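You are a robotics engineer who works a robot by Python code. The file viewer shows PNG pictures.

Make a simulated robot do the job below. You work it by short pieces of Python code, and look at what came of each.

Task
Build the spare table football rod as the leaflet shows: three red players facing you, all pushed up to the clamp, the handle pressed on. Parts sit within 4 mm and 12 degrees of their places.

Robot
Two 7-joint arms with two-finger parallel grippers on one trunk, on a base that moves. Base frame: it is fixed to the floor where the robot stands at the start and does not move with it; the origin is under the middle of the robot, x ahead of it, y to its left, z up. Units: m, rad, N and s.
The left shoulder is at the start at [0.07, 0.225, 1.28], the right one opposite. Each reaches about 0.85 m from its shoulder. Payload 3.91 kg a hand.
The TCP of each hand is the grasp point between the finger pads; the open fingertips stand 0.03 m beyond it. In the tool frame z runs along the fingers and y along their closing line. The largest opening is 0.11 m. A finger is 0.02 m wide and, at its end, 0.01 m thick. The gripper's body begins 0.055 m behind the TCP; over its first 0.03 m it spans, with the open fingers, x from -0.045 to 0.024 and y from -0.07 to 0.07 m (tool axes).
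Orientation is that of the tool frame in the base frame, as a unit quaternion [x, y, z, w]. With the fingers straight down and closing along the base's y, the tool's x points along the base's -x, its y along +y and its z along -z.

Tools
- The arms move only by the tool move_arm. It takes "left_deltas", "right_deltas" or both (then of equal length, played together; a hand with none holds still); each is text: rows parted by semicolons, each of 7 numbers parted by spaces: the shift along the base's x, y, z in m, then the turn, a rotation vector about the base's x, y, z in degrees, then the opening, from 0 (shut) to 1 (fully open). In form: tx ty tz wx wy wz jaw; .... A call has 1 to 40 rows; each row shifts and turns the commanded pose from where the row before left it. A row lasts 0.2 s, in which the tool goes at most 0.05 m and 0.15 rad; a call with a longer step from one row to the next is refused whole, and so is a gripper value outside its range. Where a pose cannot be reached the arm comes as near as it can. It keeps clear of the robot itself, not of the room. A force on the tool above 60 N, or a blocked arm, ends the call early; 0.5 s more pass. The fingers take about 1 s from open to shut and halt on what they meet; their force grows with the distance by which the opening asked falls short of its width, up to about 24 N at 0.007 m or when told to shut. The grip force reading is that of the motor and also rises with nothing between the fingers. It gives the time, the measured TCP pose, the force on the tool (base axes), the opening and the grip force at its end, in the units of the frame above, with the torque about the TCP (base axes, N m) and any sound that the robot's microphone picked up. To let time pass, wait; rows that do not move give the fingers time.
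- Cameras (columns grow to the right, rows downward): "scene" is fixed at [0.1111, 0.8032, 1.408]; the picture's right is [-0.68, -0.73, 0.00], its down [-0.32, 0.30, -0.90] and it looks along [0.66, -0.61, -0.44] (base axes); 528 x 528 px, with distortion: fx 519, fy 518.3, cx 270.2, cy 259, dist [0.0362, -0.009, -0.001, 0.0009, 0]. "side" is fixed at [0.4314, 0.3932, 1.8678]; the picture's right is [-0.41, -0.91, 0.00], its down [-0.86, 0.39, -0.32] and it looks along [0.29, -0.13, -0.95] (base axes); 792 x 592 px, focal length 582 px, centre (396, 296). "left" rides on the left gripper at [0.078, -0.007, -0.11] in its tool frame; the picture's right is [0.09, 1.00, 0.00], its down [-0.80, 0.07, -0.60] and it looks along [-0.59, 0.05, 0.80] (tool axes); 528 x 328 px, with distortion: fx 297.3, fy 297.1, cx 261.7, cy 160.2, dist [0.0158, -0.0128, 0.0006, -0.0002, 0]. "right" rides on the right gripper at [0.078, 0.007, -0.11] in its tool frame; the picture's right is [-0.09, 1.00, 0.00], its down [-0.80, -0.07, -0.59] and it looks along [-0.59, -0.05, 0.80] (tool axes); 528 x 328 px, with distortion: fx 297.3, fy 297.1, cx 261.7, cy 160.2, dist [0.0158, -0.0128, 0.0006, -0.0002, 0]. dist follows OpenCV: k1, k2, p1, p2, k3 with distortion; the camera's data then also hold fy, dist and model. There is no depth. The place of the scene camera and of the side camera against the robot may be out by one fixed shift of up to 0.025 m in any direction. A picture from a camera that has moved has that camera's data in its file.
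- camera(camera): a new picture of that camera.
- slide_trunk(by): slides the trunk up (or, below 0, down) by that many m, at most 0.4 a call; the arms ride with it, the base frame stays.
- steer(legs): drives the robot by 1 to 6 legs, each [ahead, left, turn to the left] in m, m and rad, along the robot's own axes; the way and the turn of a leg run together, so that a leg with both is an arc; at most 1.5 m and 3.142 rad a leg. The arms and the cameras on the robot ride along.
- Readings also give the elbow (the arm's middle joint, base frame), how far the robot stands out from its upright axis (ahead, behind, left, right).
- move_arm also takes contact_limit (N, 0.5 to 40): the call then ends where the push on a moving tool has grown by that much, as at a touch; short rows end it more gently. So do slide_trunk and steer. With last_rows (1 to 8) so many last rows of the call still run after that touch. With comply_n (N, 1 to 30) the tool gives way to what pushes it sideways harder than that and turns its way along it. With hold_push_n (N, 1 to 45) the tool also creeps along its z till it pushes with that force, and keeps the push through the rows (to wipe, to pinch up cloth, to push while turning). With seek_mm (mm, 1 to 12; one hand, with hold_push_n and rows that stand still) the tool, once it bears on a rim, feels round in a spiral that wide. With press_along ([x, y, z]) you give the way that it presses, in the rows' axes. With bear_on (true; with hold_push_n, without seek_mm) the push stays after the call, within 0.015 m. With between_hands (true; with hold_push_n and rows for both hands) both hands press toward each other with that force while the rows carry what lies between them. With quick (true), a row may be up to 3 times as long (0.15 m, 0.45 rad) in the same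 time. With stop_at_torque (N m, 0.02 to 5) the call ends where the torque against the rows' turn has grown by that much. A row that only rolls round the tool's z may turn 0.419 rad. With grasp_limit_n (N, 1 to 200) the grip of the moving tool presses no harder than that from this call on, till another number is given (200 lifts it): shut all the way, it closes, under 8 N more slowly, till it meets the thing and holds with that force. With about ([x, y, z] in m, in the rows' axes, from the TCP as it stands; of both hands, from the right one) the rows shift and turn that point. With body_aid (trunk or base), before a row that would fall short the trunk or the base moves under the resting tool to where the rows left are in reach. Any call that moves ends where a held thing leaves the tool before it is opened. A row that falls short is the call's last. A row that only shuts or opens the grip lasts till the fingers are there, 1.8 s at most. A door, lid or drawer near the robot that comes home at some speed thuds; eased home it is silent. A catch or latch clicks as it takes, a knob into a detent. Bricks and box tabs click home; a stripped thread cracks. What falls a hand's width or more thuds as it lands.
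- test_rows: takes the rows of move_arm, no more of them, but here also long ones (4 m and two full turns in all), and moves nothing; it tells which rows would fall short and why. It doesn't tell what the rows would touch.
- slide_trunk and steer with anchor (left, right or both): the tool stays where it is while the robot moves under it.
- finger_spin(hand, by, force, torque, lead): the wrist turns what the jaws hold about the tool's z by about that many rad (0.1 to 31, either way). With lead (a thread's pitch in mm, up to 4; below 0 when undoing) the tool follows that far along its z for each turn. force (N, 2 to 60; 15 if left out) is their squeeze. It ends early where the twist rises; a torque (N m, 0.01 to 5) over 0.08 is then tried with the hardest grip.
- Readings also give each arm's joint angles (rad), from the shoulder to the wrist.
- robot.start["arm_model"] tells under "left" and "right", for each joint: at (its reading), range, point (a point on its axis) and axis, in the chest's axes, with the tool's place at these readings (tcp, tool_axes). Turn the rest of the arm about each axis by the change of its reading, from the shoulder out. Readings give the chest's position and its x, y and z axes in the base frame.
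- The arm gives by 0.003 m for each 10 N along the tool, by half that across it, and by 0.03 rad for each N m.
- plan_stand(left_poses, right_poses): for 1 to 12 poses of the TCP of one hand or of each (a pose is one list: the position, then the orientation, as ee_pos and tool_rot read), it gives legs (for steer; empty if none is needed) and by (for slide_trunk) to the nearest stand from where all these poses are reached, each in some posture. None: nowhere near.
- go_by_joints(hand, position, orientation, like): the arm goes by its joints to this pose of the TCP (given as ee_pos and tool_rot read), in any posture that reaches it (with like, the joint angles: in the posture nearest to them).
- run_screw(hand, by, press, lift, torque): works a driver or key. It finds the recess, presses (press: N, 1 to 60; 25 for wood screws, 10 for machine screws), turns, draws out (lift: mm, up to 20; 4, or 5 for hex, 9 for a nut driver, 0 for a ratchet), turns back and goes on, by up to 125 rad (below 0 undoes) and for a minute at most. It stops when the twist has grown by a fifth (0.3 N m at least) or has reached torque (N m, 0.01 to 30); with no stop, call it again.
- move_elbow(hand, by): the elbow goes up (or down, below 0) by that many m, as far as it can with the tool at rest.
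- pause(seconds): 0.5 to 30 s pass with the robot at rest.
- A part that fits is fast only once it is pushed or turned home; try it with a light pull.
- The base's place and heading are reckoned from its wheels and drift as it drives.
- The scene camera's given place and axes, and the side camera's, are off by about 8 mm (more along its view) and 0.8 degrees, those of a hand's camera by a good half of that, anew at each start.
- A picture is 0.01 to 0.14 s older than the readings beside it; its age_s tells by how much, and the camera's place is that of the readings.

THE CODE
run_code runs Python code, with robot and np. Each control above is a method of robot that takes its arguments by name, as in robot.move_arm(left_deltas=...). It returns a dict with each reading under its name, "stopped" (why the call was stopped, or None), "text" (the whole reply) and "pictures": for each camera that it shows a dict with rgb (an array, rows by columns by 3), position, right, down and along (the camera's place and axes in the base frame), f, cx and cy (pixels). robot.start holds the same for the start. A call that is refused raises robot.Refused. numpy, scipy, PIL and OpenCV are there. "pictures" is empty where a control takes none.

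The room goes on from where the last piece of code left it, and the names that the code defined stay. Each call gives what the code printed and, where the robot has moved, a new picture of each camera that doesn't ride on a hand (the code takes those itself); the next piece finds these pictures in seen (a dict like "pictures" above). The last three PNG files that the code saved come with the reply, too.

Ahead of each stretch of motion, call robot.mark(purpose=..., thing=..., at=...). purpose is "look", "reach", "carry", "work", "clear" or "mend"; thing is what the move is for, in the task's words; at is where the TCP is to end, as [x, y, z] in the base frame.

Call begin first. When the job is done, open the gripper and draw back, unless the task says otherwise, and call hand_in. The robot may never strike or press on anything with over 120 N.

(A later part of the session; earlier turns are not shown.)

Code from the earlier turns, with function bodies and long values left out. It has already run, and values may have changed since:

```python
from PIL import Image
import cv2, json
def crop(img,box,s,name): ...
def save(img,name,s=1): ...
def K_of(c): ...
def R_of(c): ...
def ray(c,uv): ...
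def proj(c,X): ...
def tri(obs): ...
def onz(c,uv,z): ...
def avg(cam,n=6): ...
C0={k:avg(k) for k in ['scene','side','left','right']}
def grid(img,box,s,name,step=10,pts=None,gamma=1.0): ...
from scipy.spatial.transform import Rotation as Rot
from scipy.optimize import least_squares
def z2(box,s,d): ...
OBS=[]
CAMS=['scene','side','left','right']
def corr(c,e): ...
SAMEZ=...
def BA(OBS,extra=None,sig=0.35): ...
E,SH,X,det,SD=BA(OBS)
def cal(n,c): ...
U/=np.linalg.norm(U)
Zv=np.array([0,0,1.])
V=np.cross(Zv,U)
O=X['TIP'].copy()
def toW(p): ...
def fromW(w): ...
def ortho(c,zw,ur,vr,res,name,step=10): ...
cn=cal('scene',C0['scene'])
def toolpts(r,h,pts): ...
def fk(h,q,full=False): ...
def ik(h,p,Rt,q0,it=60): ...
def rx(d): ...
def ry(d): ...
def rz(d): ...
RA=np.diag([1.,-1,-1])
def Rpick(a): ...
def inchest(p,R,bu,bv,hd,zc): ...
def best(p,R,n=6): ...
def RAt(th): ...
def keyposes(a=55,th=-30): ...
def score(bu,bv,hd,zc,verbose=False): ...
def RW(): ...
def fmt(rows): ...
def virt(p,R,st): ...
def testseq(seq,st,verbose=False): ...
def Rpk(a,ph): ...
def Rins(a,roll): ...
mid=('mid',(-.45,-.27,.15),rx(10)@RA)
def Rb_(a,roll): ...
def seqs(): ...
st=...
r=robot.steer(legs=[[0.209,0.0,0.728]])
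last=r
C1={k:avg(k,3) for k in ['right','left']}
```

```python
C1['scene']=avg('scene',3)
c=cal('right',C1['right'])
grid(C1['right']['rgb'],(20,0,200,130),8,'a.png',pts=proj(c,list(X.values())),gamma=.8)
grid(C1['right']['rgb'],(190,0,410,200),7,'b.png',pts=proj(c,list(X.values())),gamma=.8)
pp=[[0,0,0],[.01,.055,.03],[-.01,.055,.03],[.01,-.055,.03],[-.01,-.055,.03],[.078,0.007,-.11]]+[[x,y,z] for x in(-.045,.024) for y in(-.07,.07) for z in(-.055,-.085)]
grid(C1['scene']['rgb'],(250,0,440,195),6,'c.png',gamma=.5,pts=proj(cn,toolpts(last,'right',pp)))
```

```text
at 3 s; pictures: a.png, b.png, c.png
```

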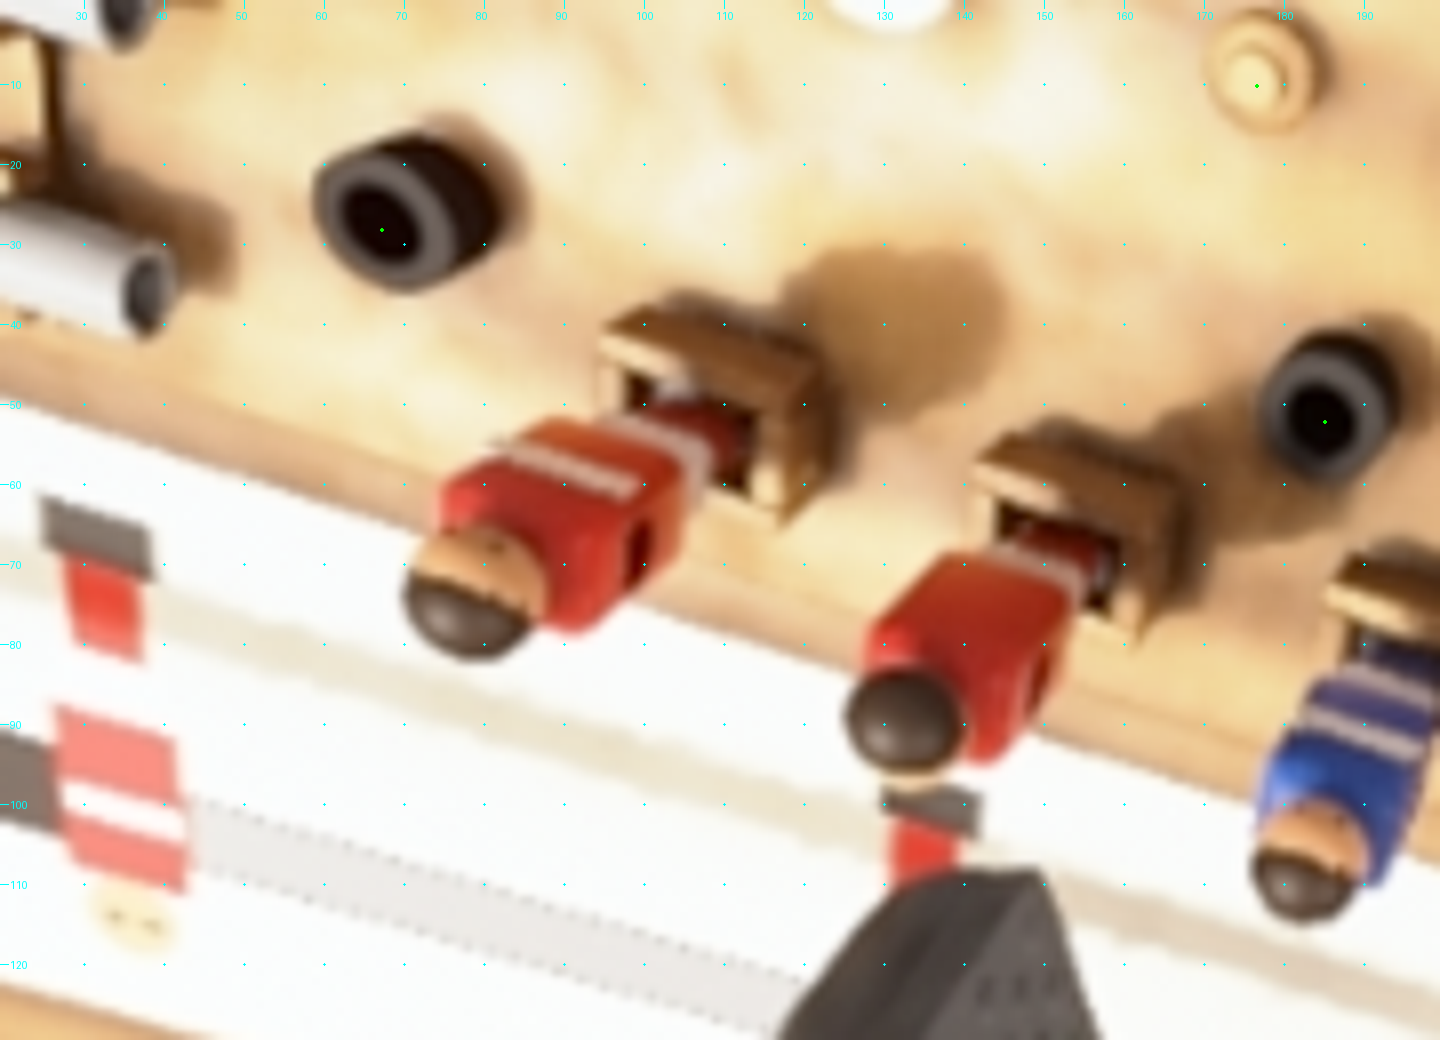

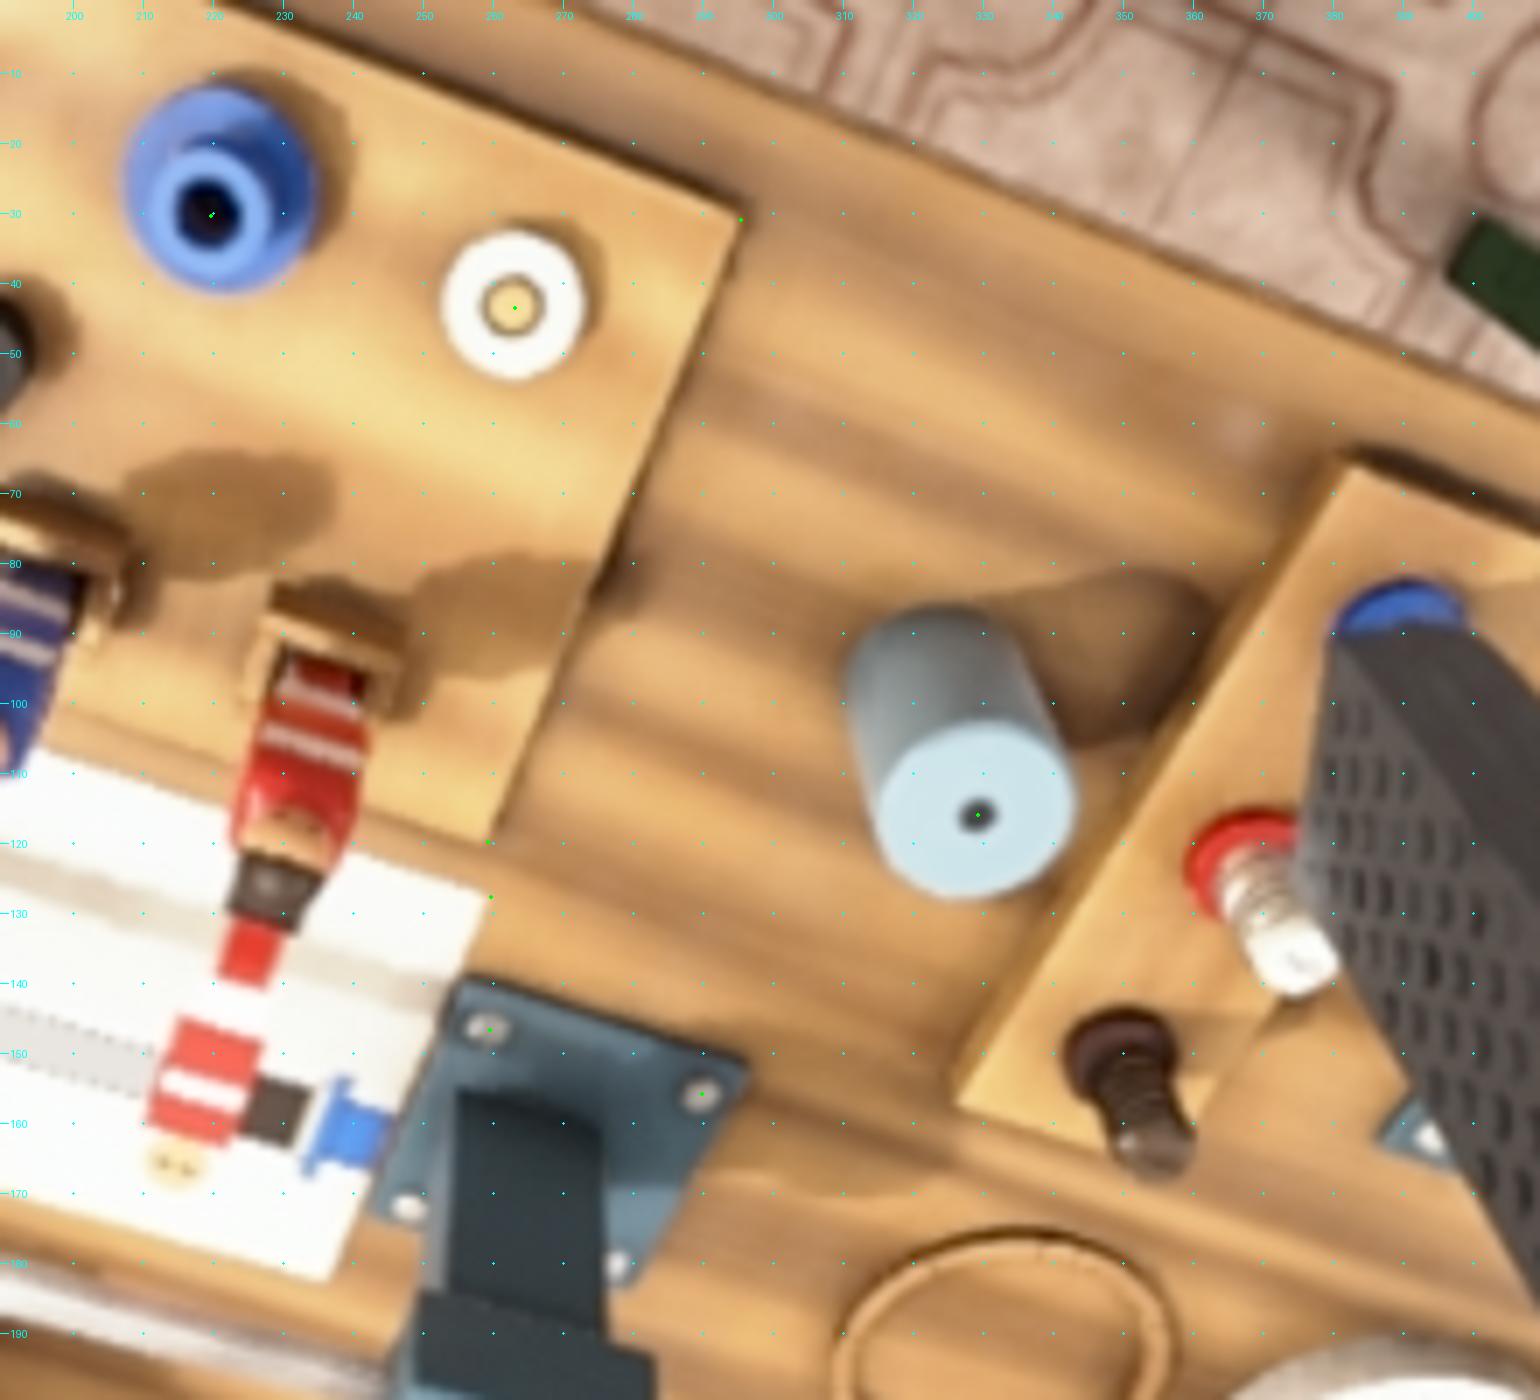

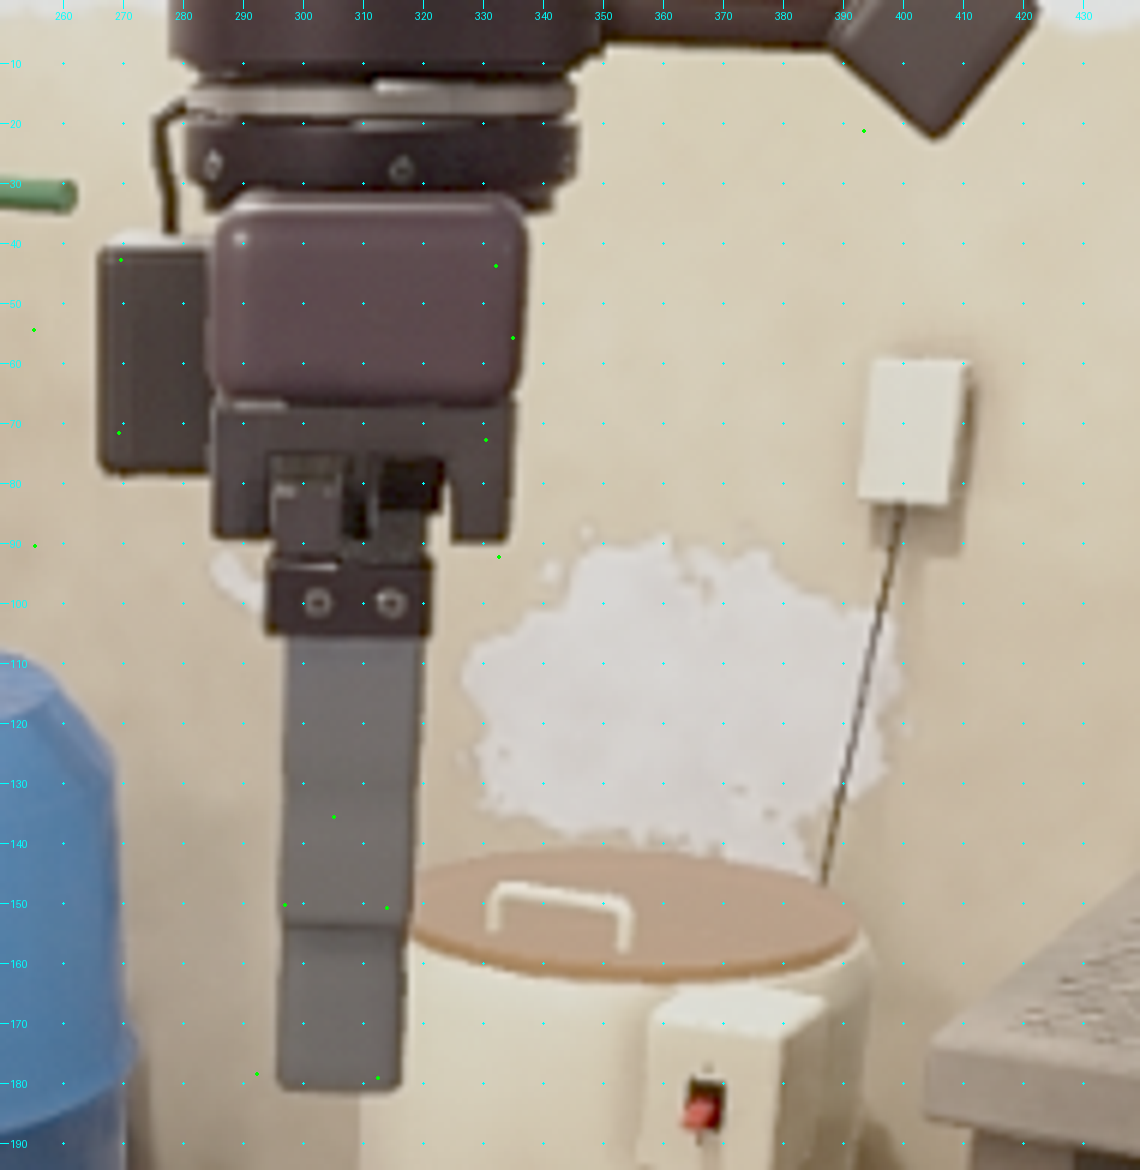

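```python
def pose(r,h='right'): return np.array(r[h+'_ee_pos']),Rot.from_quat(r[h+'_tool_rot']).as_matrix()
MT={}
for h in('left','right'):
    L=[]
    for r_,c in((robot.start,C0[h]),(last,C1[h])):
        p,R=pose(r_,h);L.append((R.T@(c['position']-p),R_of(c)@R));print(h,L[-1][0],L[-1][1].ravel())
    MT[h]=(np.mean([l[0] for l in L],0),Rot.from_matrix([l[1] for l in L]).mean().as_matrix())
print(last['right_ee_pos'],last['right_tool_rot'])
def toolcam(h,c=None):
    d=dict(c if c is not None else C0[h]);d['position']=MT[h][0];d['right'],d['down'],d['along']=MT[h][1];return d
tips=[[.01,-.055,.03],[-.01,-.055,.03],[.01,.055,.03],[-.01,.055,.03]]
for h,nm in(('right','a.png'),('left','b.png')):
    pts=proj(toolcam(h),tips);print(pts)
    im=C0[h]['rgb']
    a=grid(im,(120,80,180,160),10,None,pts=pts,gamma=.7);b=grid(im,(340,80,410,160),10,None,pts=pts,gamma=.7)
    w=Image.new('RGB',(1300,800));w.paste(a,(0,0));w.paste(b,(600,0));w.save(nm)
```

```text
left [ 0.0788 -0.0064 -0.1084] [ 0.087   0.9962 -0.0008 -0.7999  0.0694 -0.5961 -0.5938  0.0525  0.8029]
left [ 0.0782 -0.0066 -0.1084] [ 0.0883  0.9961 -0.0025 -0.8019  0.0696 -0.5934 -0.5909  0.0544  0.8049]
right [ 0.078   0.0055 -0.1097] [-0.0901  0.9959  0.0003 -0.8019 -0.0724 -0.593  -0.5906 -0.0537  0.8052]
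right [ 0.08    0.0065 -0.1085] [-0.0881  0.9961 -0.0016 -0.8024 -0.0719 -0.5925 -0.5903 -0.0509  0.8056]
[0.4934, 0.4054, 1.2793] [-0.36, 0.933, -0.001, -0.001]
[[157.1492 116.8455]
 [167.7159 148.3637]
 [370.4367  99.4609]
 [365.7489 133.3711]]
[[152.775   98.7718]
 [157.5865 132.9019]
 [367.3205 115.7985]
 [356.6621 147.4978]]
at 3 s; pictures: a.png, b.png
```

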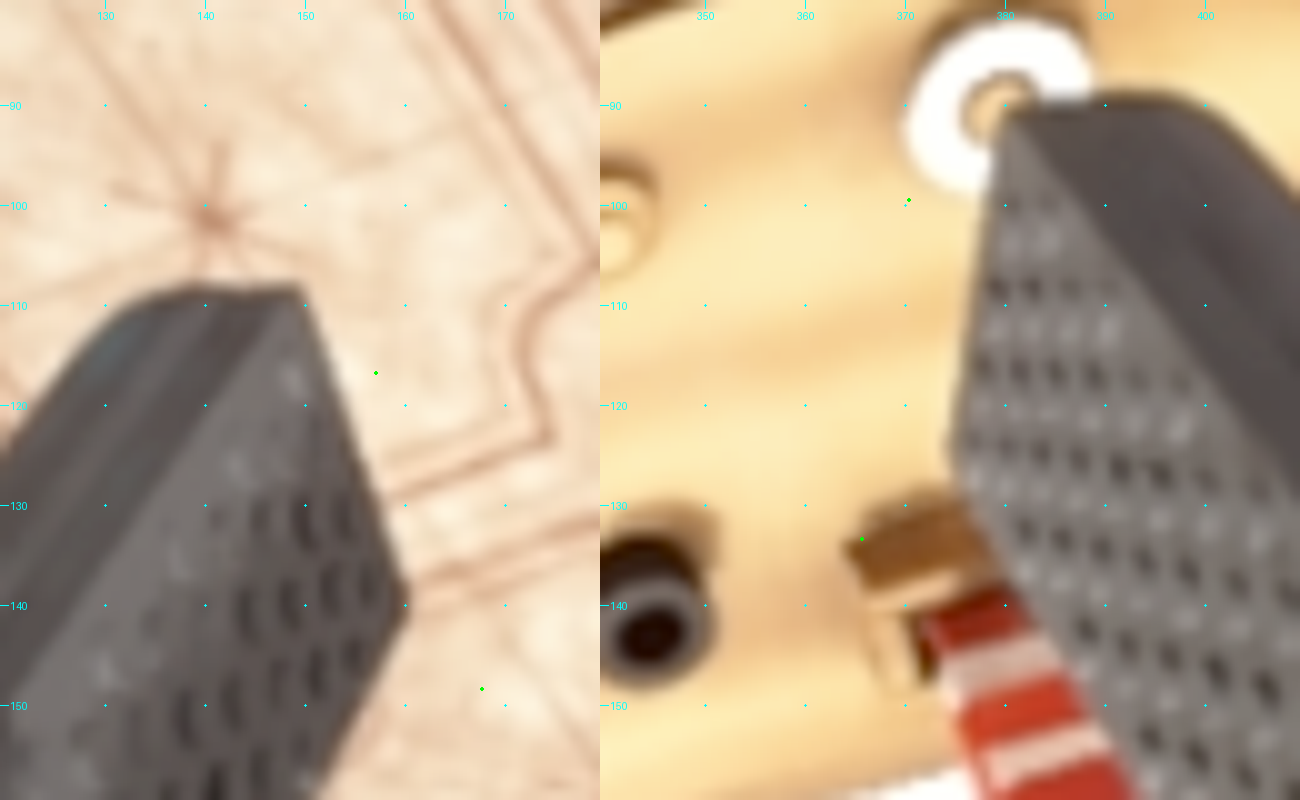

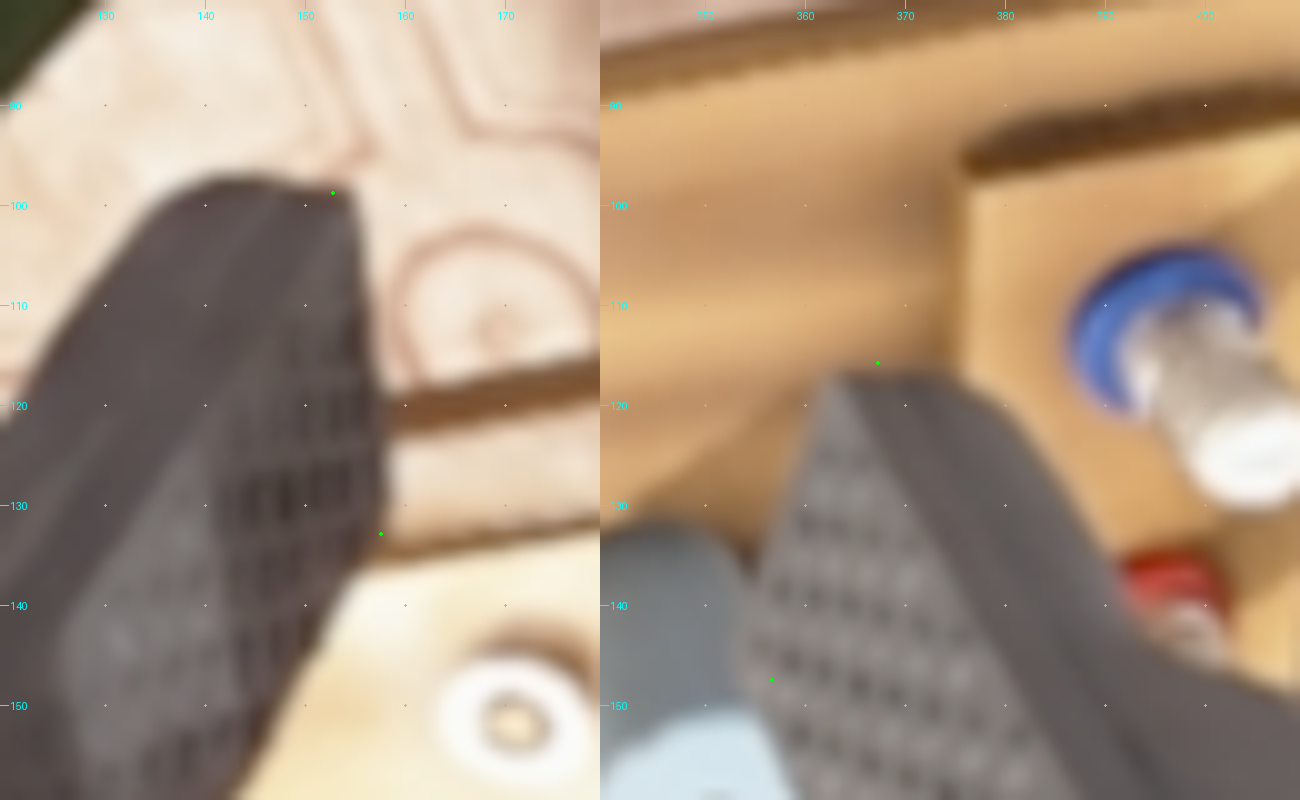

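```python
cr=robot.camera(camera='right');print(cr['text'],cr['taken']);print(cr['pictures']['right']['position'],C1['right']['position'])
o=z2((20,0),8,dict(K2=(381,222),G1=(1254,82),K1=(1321,416)))
o.update(z2((190,0),7,dict(B1=(208,213),W1=(513,305),TFL=(741,214),TBL=(489,845),PFL=(490,894),BFR=(487,1029),BFL=(701,1097),CY=(977,815))))
OBS=OBS[:4]+[('right',C1['right'],o)]
NPRE=4
MT['right']=(np.array([.078,.007,-.11]),MT['right'][1]);MT['left']=(np.array([.078,-.007,-.11]),MT['left'][1])
FT={'right':np.array([[149.5,108.2],[160.7,140.],[379.6,90.6],[374.3,124.5]]),'left':np.array([[155.,97.8],[158.7,130.5],[362.3,116.5],[352.3,146.]])}
def fproj(c,Xs,R=None,p=None):
    Y=(np.atleast_2d(Xs)-(c['position'] if p is None else p))@(np.array([c['right'],c['down'],c['along']]) if R is None else R).T
    x=Y[:,0]/Y[:,2];y=Y[:,1]/Y[:,2];r2=x*x+y*y
    k1,k2,p1,p2,k3=c.get('dist',np.zeros(5));d=1+k1*r2+k2*r2*r2
    return np.c_[c['f']*(x*d+2*p1*x*y+p2*(r2+2*x*x))+c['cx'],c.get('fy',c['f'])*(y*d+p1*(r2+2*y*y)+2*p2*x*y)+c['cy']]
def rodr(v): return cv2.Rodrigues(np.array(v,float))[0]
def cpose(R,p,e): return rodr(e[3:6]).T@R,p+R.T@e[:3]
def BA2(OBS,sig=0.3,sp=.0006,sr=.0018,X0=None):
    names=sorted({k for _,_,o in OBS for k in o if sum(k in oo for _,_,oo in OBS)>1})
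    Xi=np.array([X0[k] if X0 and k in X0 else tri([(cal(n,c),o[k]) for n,c,o in OBS if k in o])[0] for k in names])
    nv=len(OBS);idx={k:i for i,k in enumerate(names)};base=[(R_of(c),np.array(c['position'])) for _,c,_ in OBS]
    vi=[([idx[k] for k in o if k in idx],np.array([o[k] for k in o if k in idx]),[k for k in o if k in idx]) for _,_,o in OBS]
    n0=33+6*nv
    def vpose(i,p):
        n=OBS[i][0];R,t=base[i];j=CAMS.index(n)
        R,t=cpose(R,t,p[6*j:6*j+6])
        if j<2: t=t+p[24:27]
        else: R,t=cpose(R,t,p[33+6*i:39+6*i])
        if i<NPRE or j<2:
            Q=rodr([0,0,p[29]]);c0=np.array([.19,.07,0]);t=Q@(t-c0)+c0+[p[27],p[28],0];R=R@Q.T
        return R,t
    def res(p,detail=False):
        Xs=p[n0:].reshape(-1,3);r=[];det=[]
        for i,(n,c,o) in enumerate(OBS):
            R,t=vpose(i,p);e=fproj(c,Xs[vi[i][0]],R,t)-vi[i][1];r.append(e.ravel()/sig)
            if detail: det.append((n,dict(zip(vi[i][2],e.round(1).tolist()))))
            r.append(p[33+6*i:39+6*i]/np.r_[[sp]*3,[sr]*3])
        for j,n in enumerate(CAMS):
            r.append(p[6*j:6*j+6]/((1 if j<2 else .55)*np.array([.005,.005,.012,.008,.008,.008])))
            if j>1:
                w,g,z=np.array([.01,.055,.03])+p[30:33]
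                R,t=cpose(MT[n][1],MT[n][0],p[6*j:6*j+6]);e=fproj(C0[n],np.array([[w,-g,z],[-w,-g,z],[w,g,z],[-w,g,z]]),R,t)-FT[n];r.append(e.ravel()/.7)
                if detail: det.append((n+'tips',e.round(1).tolist()))
        r+= [p[24:27]/.012,p[27:30]/[.003,.003,.006],p[30:33]/.0007]
        for g in SAMEZ:
            z=np.array([Xs[idx[k],2] for k in g if k in idx]); r.append((z-z.mean())/.0002)
        return det if detail else np.concatenate(r)
    s=least_squares(res,np.r_[np.zeros(n0),Xi.ravel()],loss='soft_l1',f_scale=2,x_scale=.001)
    p=s.x;sd=np.sqrt(np.diag(np.linalg.inv(s.jac.T@s.jac)))
    VC=[]
    for i,(n,c,o) in enumerate(OBS):
        d=dict(c);R,t=vpose(i,p);d['position']=t;d['right'],d['down'],d['along']=R;VC.append(d)
    return dict(E={n:p[6*i:6*i+6] for i,n in enumerate(CAMS)},Esd=sd[18:24],drv=p[27:30],fing=p[30:33],X=dict(zip(names,p[n0:].reshape(-1,3))),SD=dict(zip(names,sd[n0:].reshape(-1,3))),det=res(p,True),VC=VC,vn=p[33:n0].reshape(-1,6),cost=s.cost)
def adopt(B,show=True):
    global E,X,U,V,O,VC
    E=B['E'];X=B['X'];VC=B['VC']
    U=(X['TIP']-X['STUB']);U[2]=0;U/=np.linalg.norm(U);V=np.cross(Zv,U);O=X['TIP'].copy()
    if show:
        print('E',E['right'],B['Esd'],'drv',B['drv'],'fing',B['fing'],'cost',B['cost']);print('O',O,B['SD']['TIP'],'U',U,'B1',X['B1'],B['SD']['B1']);print((B['vn'][2:]*1000).round(1))
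def cal(n,c):
    if n in('scene','side'): d=dict(VC[CAMS.index(n)]);d['rgb']=c['rgb'];return d
    return corr(c,E[n])
B=BA2(OBS,X0=X);adopt(B)
for d in B['det']: print(d)
for k in X: print(k,(toW(X[k])*1000).round(1),end='; ')
```

```text
taken 
[0.4299 0.3568 1.388 ] [0.4299 0.3568 1.388 ]
E [-0.0001  0.0013  0.0111 -0.0031 -0.0059 -0.0044] [0.0005 0.0006 0.0018 0.0029 0.0027 0.002 ] drv [-0.0003 -0.0007 -0.0011] fing [-0.0006  0.0001  0.    ] cost 28.077519526365805
O [0.9254 0.016  0.9801] [0.0036 0.003  0.0032] U [ 0.2896 -0.9571  0.    ] B1 [0.5664 0.3728 0.8889] [0.0018 0.0014 0.0033]
[[-0.1 -0.   0.1  0.3  0.5 -0.1]
 [-0.   0.  -0.1 -0.6 -0.4  0.3]
 [ 0.   0.   0.   0.3 -0.5 -0.5]]
('scene', {'W1': [-0.0, -0.1], 'B1': [-0.0, -0.1], 'G1': [-0.2, 0.0], 'W2': [0.1, -0.1], 'K1': [0.3, 0.2], 'TBL': [-0.2, -0.2], 'TFL': [-0.0, 0.2], 'K2': [0.3, 0.2], 'B2': [0.0, 0.3], 'G2': [0.0, -0.1], 'PBR': [0.0, 0.2], 'PFR': [-0.1, 0.1], 'TFR': [-0.1, -0.8], 'TC': [-0.1, -0.1], 'TIP': [0.0, 0.0], 'CL': [0.1, 0.1], 'CR': [0.1, -0.0], 'BFL': [-0.0, 0.0], 'BFR': [-0.2, -0.1], 'PFL': [0.1, -0.1], 'CY': [-0.0, 0.0], 'STUB': [-0.1, -0.0]})
('side', {'W1': [0.1, -0.1], 'B1': [-0.1, 0.1], 'G1': [0.2, 0.1], 'W2': [-0.2, -0.1], 'K1': [-0.1, -0.1], 'TBL': [-0.2, 0.2], 'TFL': [0.0, 0.1], 'K2': [-0.1, 0.0], 'B2': [0.3, -0.2], 'G2': [0.0, -0.1], 'PBR': [-0.0, -0.1], 'PFR': [0.0, 0.1], 'TFR': [-0.2, 0.3], 'TC': [0.1, -0.0], 'TIP': [-0.0, -0.0], 'CL': [-0.1, -0.1], 'CR': [-0.1, 0.0], 'BFL': [-0.0, -0.2], 'BFR': [0.3, 0.1], 'PFL': [-0.0, 0.0], 'CY': [0.1, 0.0], 'STUB': [0.1, 0.0]})
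('left', {'W1': [0.1, -0.1], 'B1': [0.0, 0.2], 'G1': [0.1, 0.0], 'W2': [0.1, -0.0], 'K1': [-0.1, 0.0], 'K2': [0.1, -0.1], 'TFL': [-0.5, -0.2], 'PFL': [0.1, -0.1], 'BFR': [-0.0, 0.1], 'BFL': [0.2, -0.0], 'CY': [-0.1, 0.1]})
('right', {'B2': [0.3, 0.0], 'G2': [0.1, -0.1], 'K2': [0.1, 0.2], 'TFR': [-0.2, -0.0], 'TC': [0.1, -0.1], 'PFR': [-0.1, 0.1], 'W1': [0.1, -0.0], 'B1': [-0.1, -0.1], 'G1': [-0.1, 0.1], 'K1': [0.1, 0.1], 'W2': [-0.1, -0.2]})
('right', {'K2': [-0.2, 0.1], 'G1': [0.0, -0.1], 'K1': [0.1, 0.1], 'B1': [0.0, -0.1], 'W1': [0.0, -0.0], 'TFL': [-0.0, 0.3], 'TBL': [-0.2, -0.4], 'PFL': [0.0, 0.2], 'BFR': [0.2, 0.1], 'BFL': [-0.0, -0.3], 'CY': [0.1, -0.0]})
('lefttips', [[-0.3, 0.9], [0.0, -0.4], [0.0, 0.0], [0.4, -0.5]])
('righttips', [[0.1, -0.1], [0.2, 0.5], [-0.1, -0.8], [-0.3, 0.4]])
B1 [-445.5 -240.3  -91.2]; B2 [-158.5 -239.6  -91.2]; BFL [-654.5  -37.9 -123.4]; BFR [-584.8  -37.6 -123.4]; CL [-624.9    0.7   22.6]; CR [-588.7    0.8   22.6]; CY [-662.1 -180.2  -59.5]; G1 [-373.8 -240.  -112.2]; G2 [-230.2 -239.9 -112.3]; K1 [-400.2 -184.3 -103.8]; K2 [-217.8 -156.1 -103.8]; PBR [  46.3   83.5 -132.3]; PFL [-571.1  -76.5 -132.4]; PFR [  46.7  -75.9 -132.3]; STUB [-656.8   -0.     0.2]; TBL [-562.8  -97.5 -123.6]; TC [  71.7 -298.2 -132.3]; TFL [-561.7 -274.9 -123.5]; TFR [  34.7 -273.7 -123.6]; TIP [0. 0. 0.]; W1 [-517.3 -240.5 -111.1]; W2 [-302.1 -239.9 -111.1];
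at 3 s; pictures: none, as the robot has not moved
```

```python
from scipy.spatial.transform import Slerp
cmd={'p':pose(last)[0],'R':pose(last)[1],'j':1.0}
def TW(pw,Rw,g=(0,0,0)):
    """tool pose (base) with tool point g at W point pw (m)"""
    R=RW()@Rw; return fromW(np.array(pw,float))-R@np.array(g,float),R
def plan(wps,start=None,sm=1.0):
    """wps: (p,R,jaw,speed fraction)"""
    s=start or cmd
    ps=[s['p']];Rs=[s['R']];js=[s['j']];ts=[0.]
    for p,R,j,v in wps:
        d=np.linalg.norm(p-ps[-1])/.046;an=np.linalg.norm(Rot.from_matrix(R@Rs[-1].T).as_rotvec())/.138
        ts.append(ts[-1]+max(max(d,an)/v,.3));ps.append(np.array(p));Rs.append(R);js.append(js[-1] if j is None else j)
    T=ts[-1];n=int(np.ceil(T+2*sm-1e-6));off=np.linspace(-sm,sm,21);w=1-np.abs(off)/(sm*1.1+1e-9);w/=w.sum()
    sl=Slerp(ts,Rot.from_matrix(Rs));ps=np.array(ps);rows=[];pp,pR=s['p'],s['R']
    for k in range(1,n+1):
        t=np.clip(k*(T+2*sm)/n-sm+off,0,T)
        p=np.array([np.interp(t,ts,ps[:,i])@w for i in range(3)]);R=sl(t).mean(w).as_matrix();j=float(np.clip(np.interp(t,ts,js)@w,0,1))
        rows.append(np.r_[p-pp,np.degrees(Rot.from_matrix(R@pR.T).as_rotvec()),j]);pp,pR=p,R
    return np.array(rows)
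def tst(wps):
    p,R=cmd['p'],cmd['R'];rows=[]
    for w in wps:
        rows.append(np.r_[w[0]-p,np.degrees(Rot.from_matrix(w[1]@R.T).as_rotvec()),1]);p,R=w[0],w[1]
    return robot.test_rows(right_deltas=fmt(rows))['text'][:170]
def campose_tool(c):
    R=R_of(c).T@MT['right'][1];return np.array(c['position'])-R@MT['right'][0],R
def report(r):
    p,R=pose(r)
    print('t',r['clock'],'stop',r['stopped'],'err',(RW().T@(p-cmd['p'])*1000).round(1),np.degrees(RW().T@Rot.from_matrix(R@cmd['R'].T).as_rotvec()).round(2),'W',(toW(p)*1000).round(1),'F',(RW().T@np.array(r['right_wrist_force'])).round(1),'T',(RW().T@np.array(r['right_torque'])).round(2),'gap',r['right_finger_gap'],r['right_grip_force'],'q',np.round(r['right_joint angles'],2))
    ex=[l for l in r['text'].split('\n') if not l.startswith(('clock','left_','right_','trunk','robot x','stands','chest'))]
    if ex: print('   ',ex)
def run(rows,**kw):
    global last
    rows=np.array(rows)
    for i in range(0,len(rows),40):
        ch=rows[i:i+40];r=robot.move_arm(right_deltas=fmt(ch),**kw);last=r
        for w in ch:
            cmd['p']=cmd['p']+w[:3];cmd['R']=Rot.from_rotvec(np.radians(w[3:6])).as_matrix()@cmd['R'];cmd['j']=w[6]
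        report(r)
        if r['stopped']:
            cmd['p'],cmd['R']=pose(r);break
    return r
def go(wps,sm=1.0,check=True,**kw):
    rows=plan(wps,sm=sm)
    if check:
        for_t=rows[:40];t=robot.test_rows(right_deltas=fmt(for_t))['text']
        if 'every row' not in t: print('NOT RUN:',t);return None
    return run(rows,**kw)
def mark(purpose,thing,p): robot.mark(purpose=purpose,thing=thing,at=[round(float(x),4) for x in p])
G=np.array([0,0,.022])
b1=toW(X['B1']);gB1=np.array([b1[0],b1[1],b1[2]-.003])
for ph in(40,50):
  for roll in(30,45,60):
    Rp=Rpk(55,ph);Rb=Rb_(55,roll);Rw=Rpk(45,35)
    seq=[TW((-.43,-.27,.12),rx(10)@rz(30)@RA),TW(gB1+[0,0,.01],Rp,G+[0,0,.05]),TW(gB1,Rp,G),TW(gB1+[0,0,.04],Rp,G),TW((.04,-.05,0.0),Rb,G),TW((.04,0,0),Rb,G),TW((-.03,0,0),Rb,G),TW((-.03,0,0),Rb,G+[0,0,.04]),TW((-.51,-.24,-.09),Rw,G+[0,0,.05]),TW((-.517,-.24,-.113),Rw,G),TW((-.517,-.24,-.07),Rw,G),TW((.06,0,0),Rins(45,30),G)]
    print(ph,roll,tst(seq))
```

```text
40 30 right hand would fall short: row 8, 9 (row 8: joint 3, 5 at its end (1 is at the shoulder); short by 0.029 m and 0.0 rad; another posture of the arm reaches the last pose
40 45 every row is in reach
40 60 every row is in reach
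50 30 right hand would fall short: row 8, 9 (row 8: joint 3, 5 at its end (1 is at the shoulder); short by 0.029 m and 0.0 rad; another posture of the arm reaches the last pose
50 45 every row is in reach
50 60 every row is in reach
at 3 s; pictures: scene, side
```

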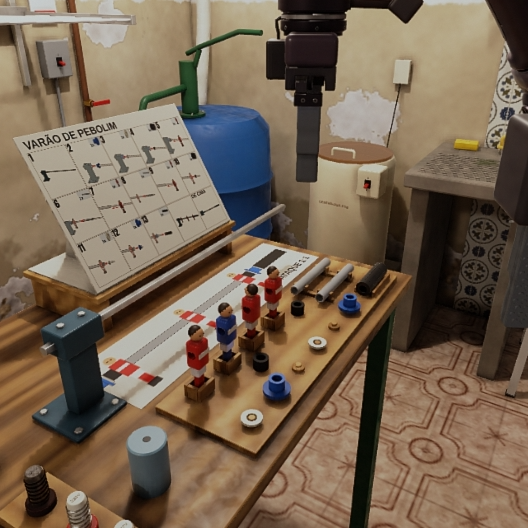

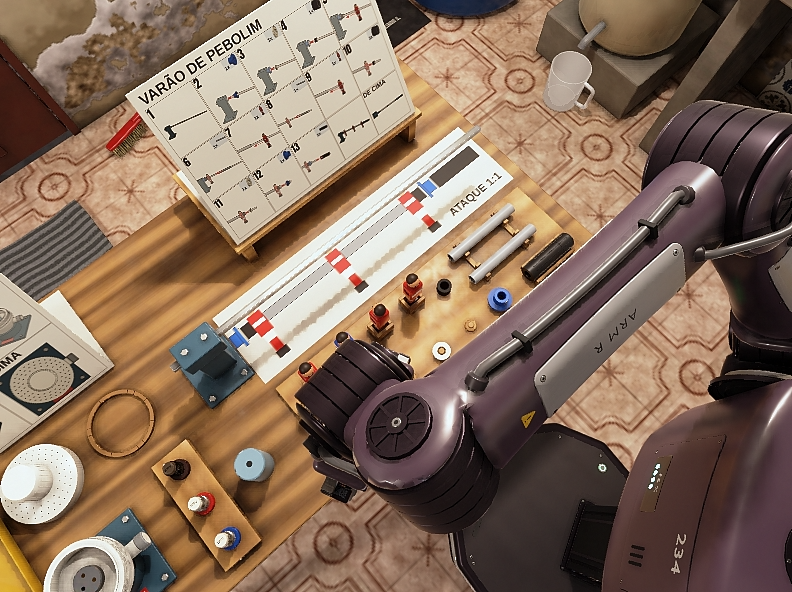

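```python
Rp=Rpk(55,40)
pre=TW(gB1+[0,0,.012],Rp,G+[0,0,.045])
Rw0=RW().T@cmd['R'];yaw0=np.degrees(np.arctan2(Rw0[1,0],Rw0[0,0]));print(yaw0)
def Rs_(s): return rz(40)@rx(55*s**1.5)@rz(-40)@rz(yaw0+(130-yaw0)*s)@RA
p0=cmd['p'].copy()
W_=[(p0+(pre[0]-p0)*s,RW()@Rs_(s),1-(1-.5)*s,1.) for s in np.linspace(.1,1,10)]
print(tst(W_))
mark('reach','first bearing',TW(gB1,Rp,G)[0])
r=go(W_[:6])
C2=avg('right',3)
r=go(W_[6:])
C3=avg('right',3)
for c,n in((C2,'a.png'),(C3,'b.png')):
    grid(c['rgb'],(0,0,528,230),3,n,step=20,pts=proj(cal('right',c),list(X.values())),gamma=.8)
print(RW().T@(campose_tool(C3)[0]-cmd['p']))
```

```text
-64.63624011656826
every row is in reach
t 7.4 stop None err [ 1.5 -0.6 -0.9] [-0.01 -0.02  0.1 ] W [-443.7 -290.4   92.5] F [-0.8 -0.3  0.4] T [0.01 0.02 0.02] gap 0.0776 0.1 q [ 2.48  0.11 -2.28  2.18 -0.69  0.02  1.48]
    ["right joints allow a turn about the tool's z of: [1.745, -4.712]"]
t 11.5 stop None err [ 2.  -2.9 -0.5] [-0.28 -0.18 -0.22] W [-408.2 -285.2  -44.3] F [-0.5  1.1  0.4] T [-0.03 -0.    0.01] gap 0.0557 0.0 q [ 1.88 -0.08 -2.52  2.18 -0.9  -1.13  0.39]
    ["right joints allow a turn about the tool's z of: [6.283, -3.491]"]
[ 0.0038 -0.0035 -0.0007]
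at 12 s; pictures: scene, side, a.png, b.png
```

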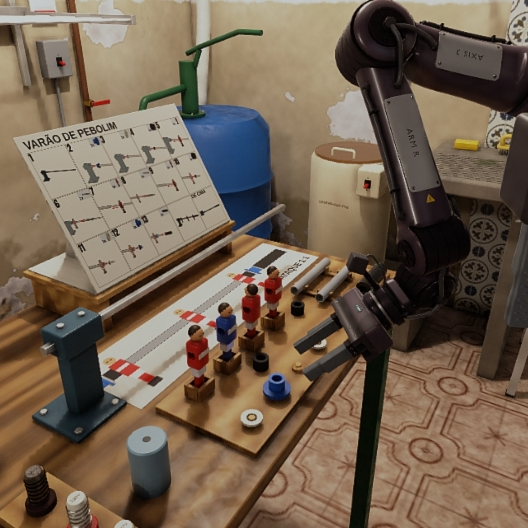

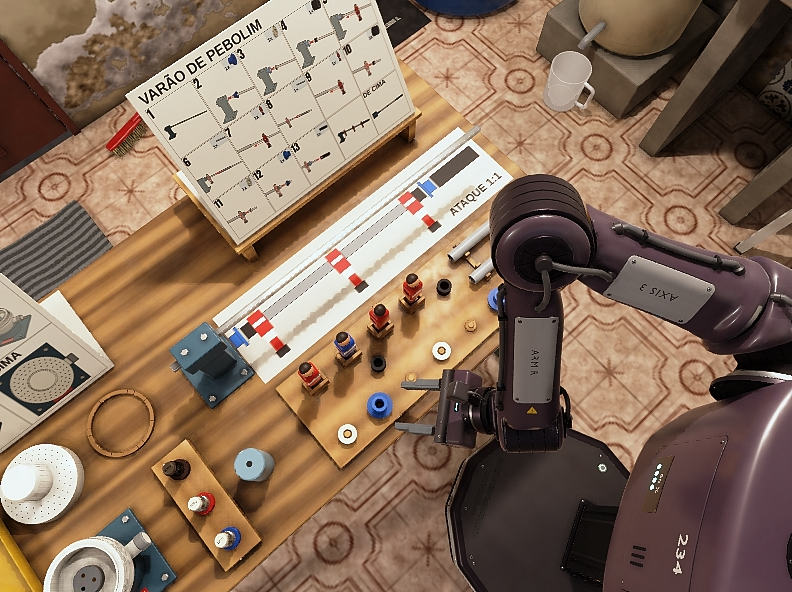

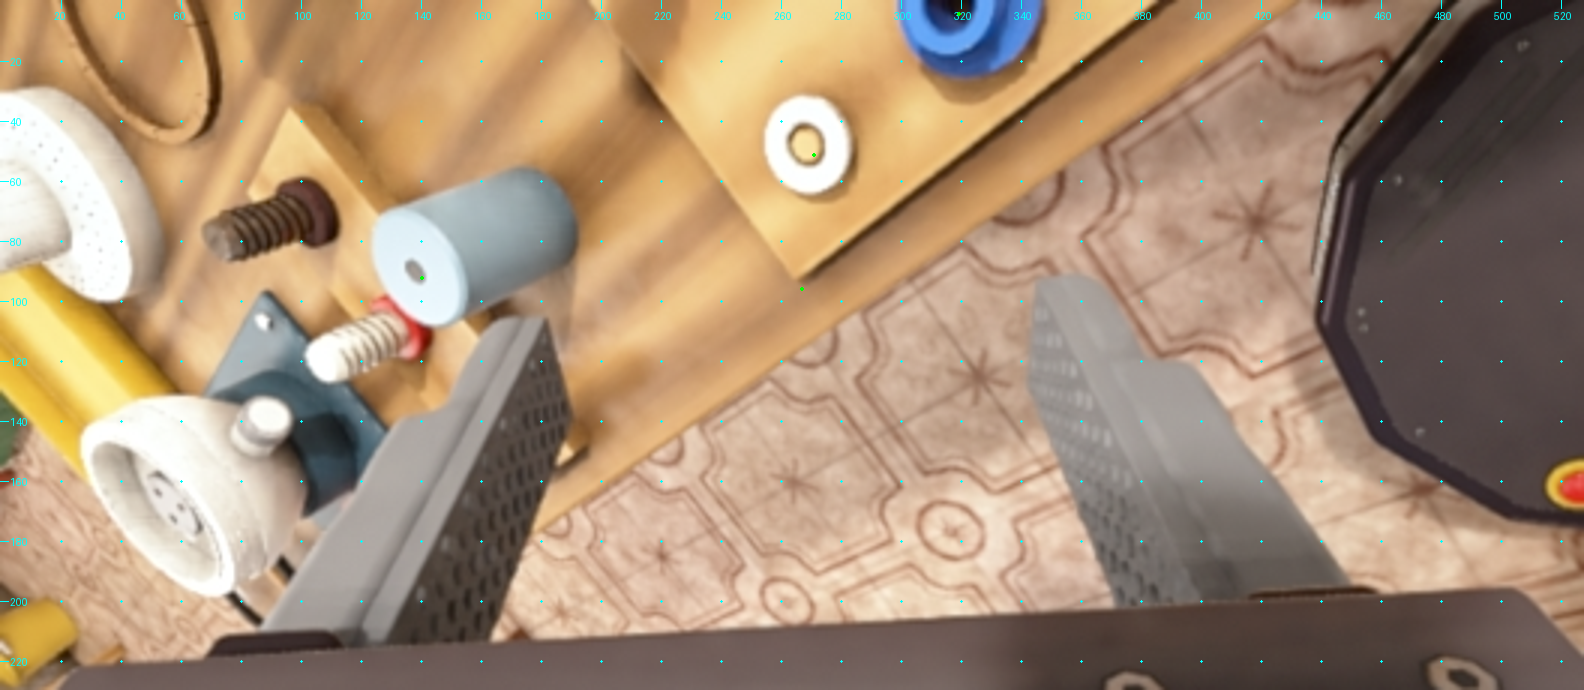

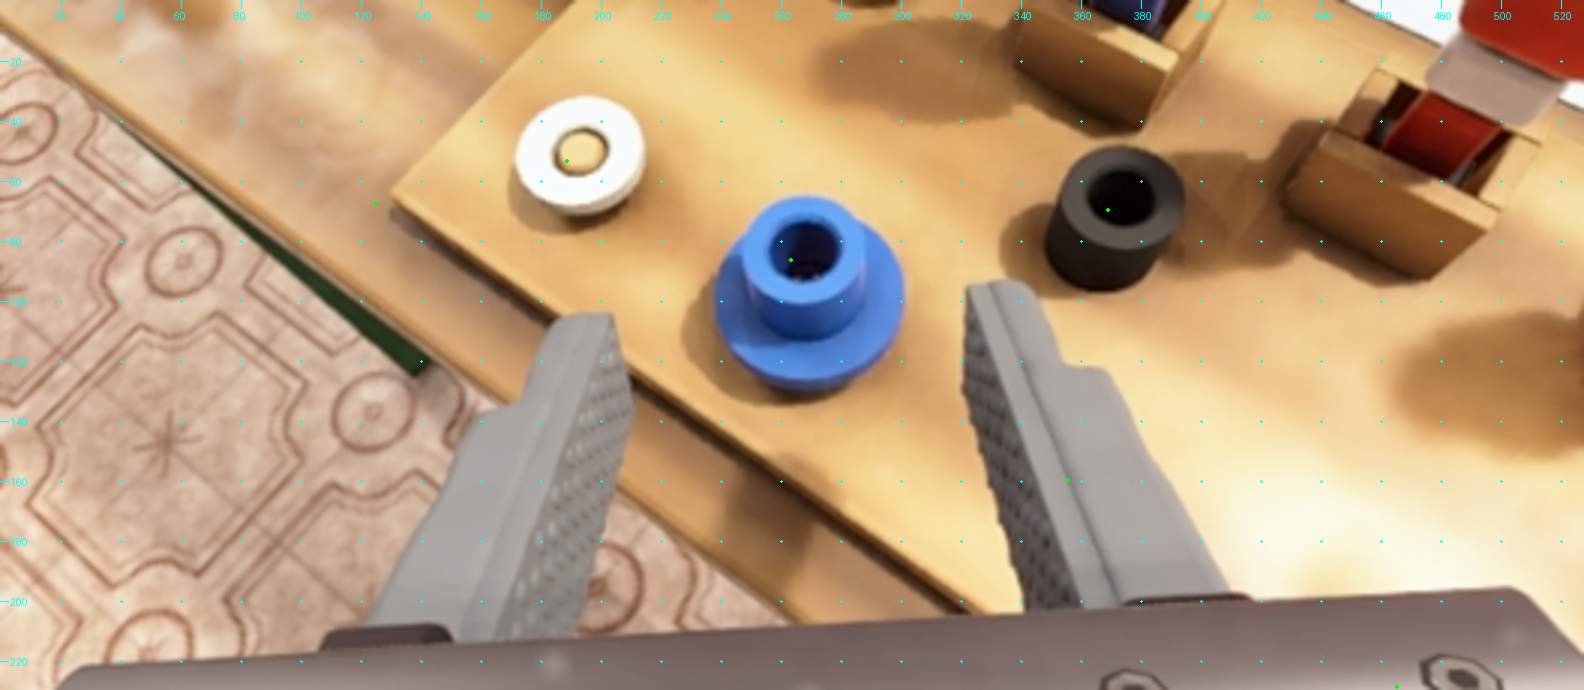

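```python
from scipy.ndimage import map_coordinates, gaussian_filter
def edges(img,uv,nrm,w=3.0,pol=0):
    ts=np.arange(-w-1,w+1.01,.25)
    P_=uv[:,None,:]+ts[None,:,None]*nrm[:,None,:]
    S=np.stack([map_coordinates(img[...,k],[P_[...,1],P_[...,0]],order=3,mode='nearest',prefilter=False) for k in range(3)],-1)
    g=(S[:,4:]-S[:,:-4]);tt=ts[2:-2]
    m=np.linalg.norm(g,axis=-1) if pol==0 else np.maximum(0,pol*g.sum(-1))/1.73
    i=np.clip(m.argmax(1),1,len(tt)-2);k=np.arange(len(uv));a,b,c=m[k,i-1],m[k,i],m[k,i+1]
    d=np.clip(.5*(a-c)/(a-2*b+c-1e-9),-1,1)
    return tt[i]+d*.25,b
def circ(cen,ax,r,ang):
    ax=np.array(ax,float);ax/=np.linalg.norm(ax);e1=np.cross(ax,[0,0,1.]) if abs(ax[2])<.9 else np.cross(ax,[0,1.,0]);e1/=np.linalg.norm(e1);e2=np.cross(ax,e1)
    return np.array(cen)+r*(np.cos(ang)[:,None]*e1+np.sin(ang)[:,None]*e2)
def fitcurves(c,model,p0,ws=(4,2,1.5),prior=None,mask=None,gamma=1.,minm=4,pol=0):
    """model(p)-> (pts Nx3, tangents-pts Nx3)"""
    img=255*(c['rgb']/255.)**gamma;p=np.array(p0,float)
    for w in ws:
        A,Bt=model(p);uv=fproj(c,A);t=fproj(c,Bt)-uv;t/=np.linalg.norm(t,axis=1)[:,None];n=np.c_[t[:,1],-t[:,0]]
        d,m=edges(img,uv,n,w,pol);tg=uv+d[:,None]*n;ok=(m>minm)&(uv[:,0]>2)&(uv[:,0]<img.shape[1]-3)&(uv[:,1]>2)&(uv[:,1]<img.shape[0]-3)
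        if mask: ok&=mask(uv)
        def f(q):
            e=((fproj(c,model(q)[0])-tg)*n).sum(1)[ok]
            return e if prior is None else np.r_[e,prior(q)]
        s=least_squares(f,p,loss='cauchy',f_scale=.3,x_scale=.001);p=s.x
    e=s.fun[:ok.sum()]
    return p,np.median(np.abs(e)),fproj(c,model(p)[0])[ok],tg[ok]
ANG=np.linspace(0,2*np.pi,60,endpoint=False)
def fitring(c,uv0,Xref,ax,radii,ws=(3,2,1.5),**kw):
    """concentric circles in the plane through Xref; returns image centre"""
    o_,v=ray(c,uv0);ax=np.array(ax,float);c0=o_+v*((Xref-o_)@ax)/(v@ax)
    e=circ([0,0,0],ax,1,np.array([0,np.pi/2]))
    def model(p):
        cen=c0+p[:2]@e
        return np.vstack([circ(cen,ax,r,ANG) for r in p[2:]]),np.vstack([circ(cen,ax,r,ANG+.01) for r in p[2:]])
    p,err,uv,tg=fitcurves(c,model,np.r_[0,0,radii],ws,**kw);cen=c0+p[:2]@e
    return tuple(fproj(c,cen)[0]),p[2:],err,uv,cen
def z3(x,y): return (x/3-.5,y/3-.5)
c=cal('right',C3);o3={};allp=[]
for k,uv,rad in(('B1',z3(804,251),[.008,.013]),('K1',z3(1122,197),[.0075,.0135]),('W1',z3(580,151),[.016])):
    u_,rr,err,pts,cen=fitring(c,uv,X[k],Zv,rad);o3[k]=u_;print(k,u_,rr,err);allp+=list(pts)
grid(C3['rgb'],(120,20,410,145),5.5,'a.png',step=10,pts=allp,gamma=.8)
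c=cal('right',C2);o2={};allp=[]
for k,uv,rad in(('B1',z3(950,10),[.008,.013]),('CY',z3(414,271),[.004]),('W1',z3(806,145),[.016])):
    u_,rr,err,pts,cen=fitring(c,uv,X[k],Zv,rad);o2[k]=u_;print(k,u_,rr,err);allp+=list(pts)
grid(C2['rgb'],(110,0,360,115),6,'b.png',step=10,pts=allp,gamma=.8)
grid(C3['rgb'],(225,55,315,145),12,'c.png',step=10,gamma=.7)
```

```text
B1 (np.float64(267.5985097679646), np.float64(82.51833225934962)) [0.0077 0.013 ] 0.3000490151035777
K1 (np.float64(373.7429543663555), np.float64(65.02430712020089)) [0.0078 0.0135] 0.14991330086116678
W1 (np.float64(192.59224103000162), np.float64(49.4962793638892)) [0.0162] 0.06494318502961563
B1 (np.float64(315.9604339406226), np.float64(1.0831263803236482)) [0.0075 0.0129] 0.11987652889989955
CY (np.float64(137.97020330503005), np.float64(90.09782748500419)) [0.0049] 0.10912642387205393
W1 (np.float64(268.3060887979431), np.float64(48.15735466127683)) [0.0163] 0.15090629203863856
at 12 s; pictures: a.png, b.png, c.png
```

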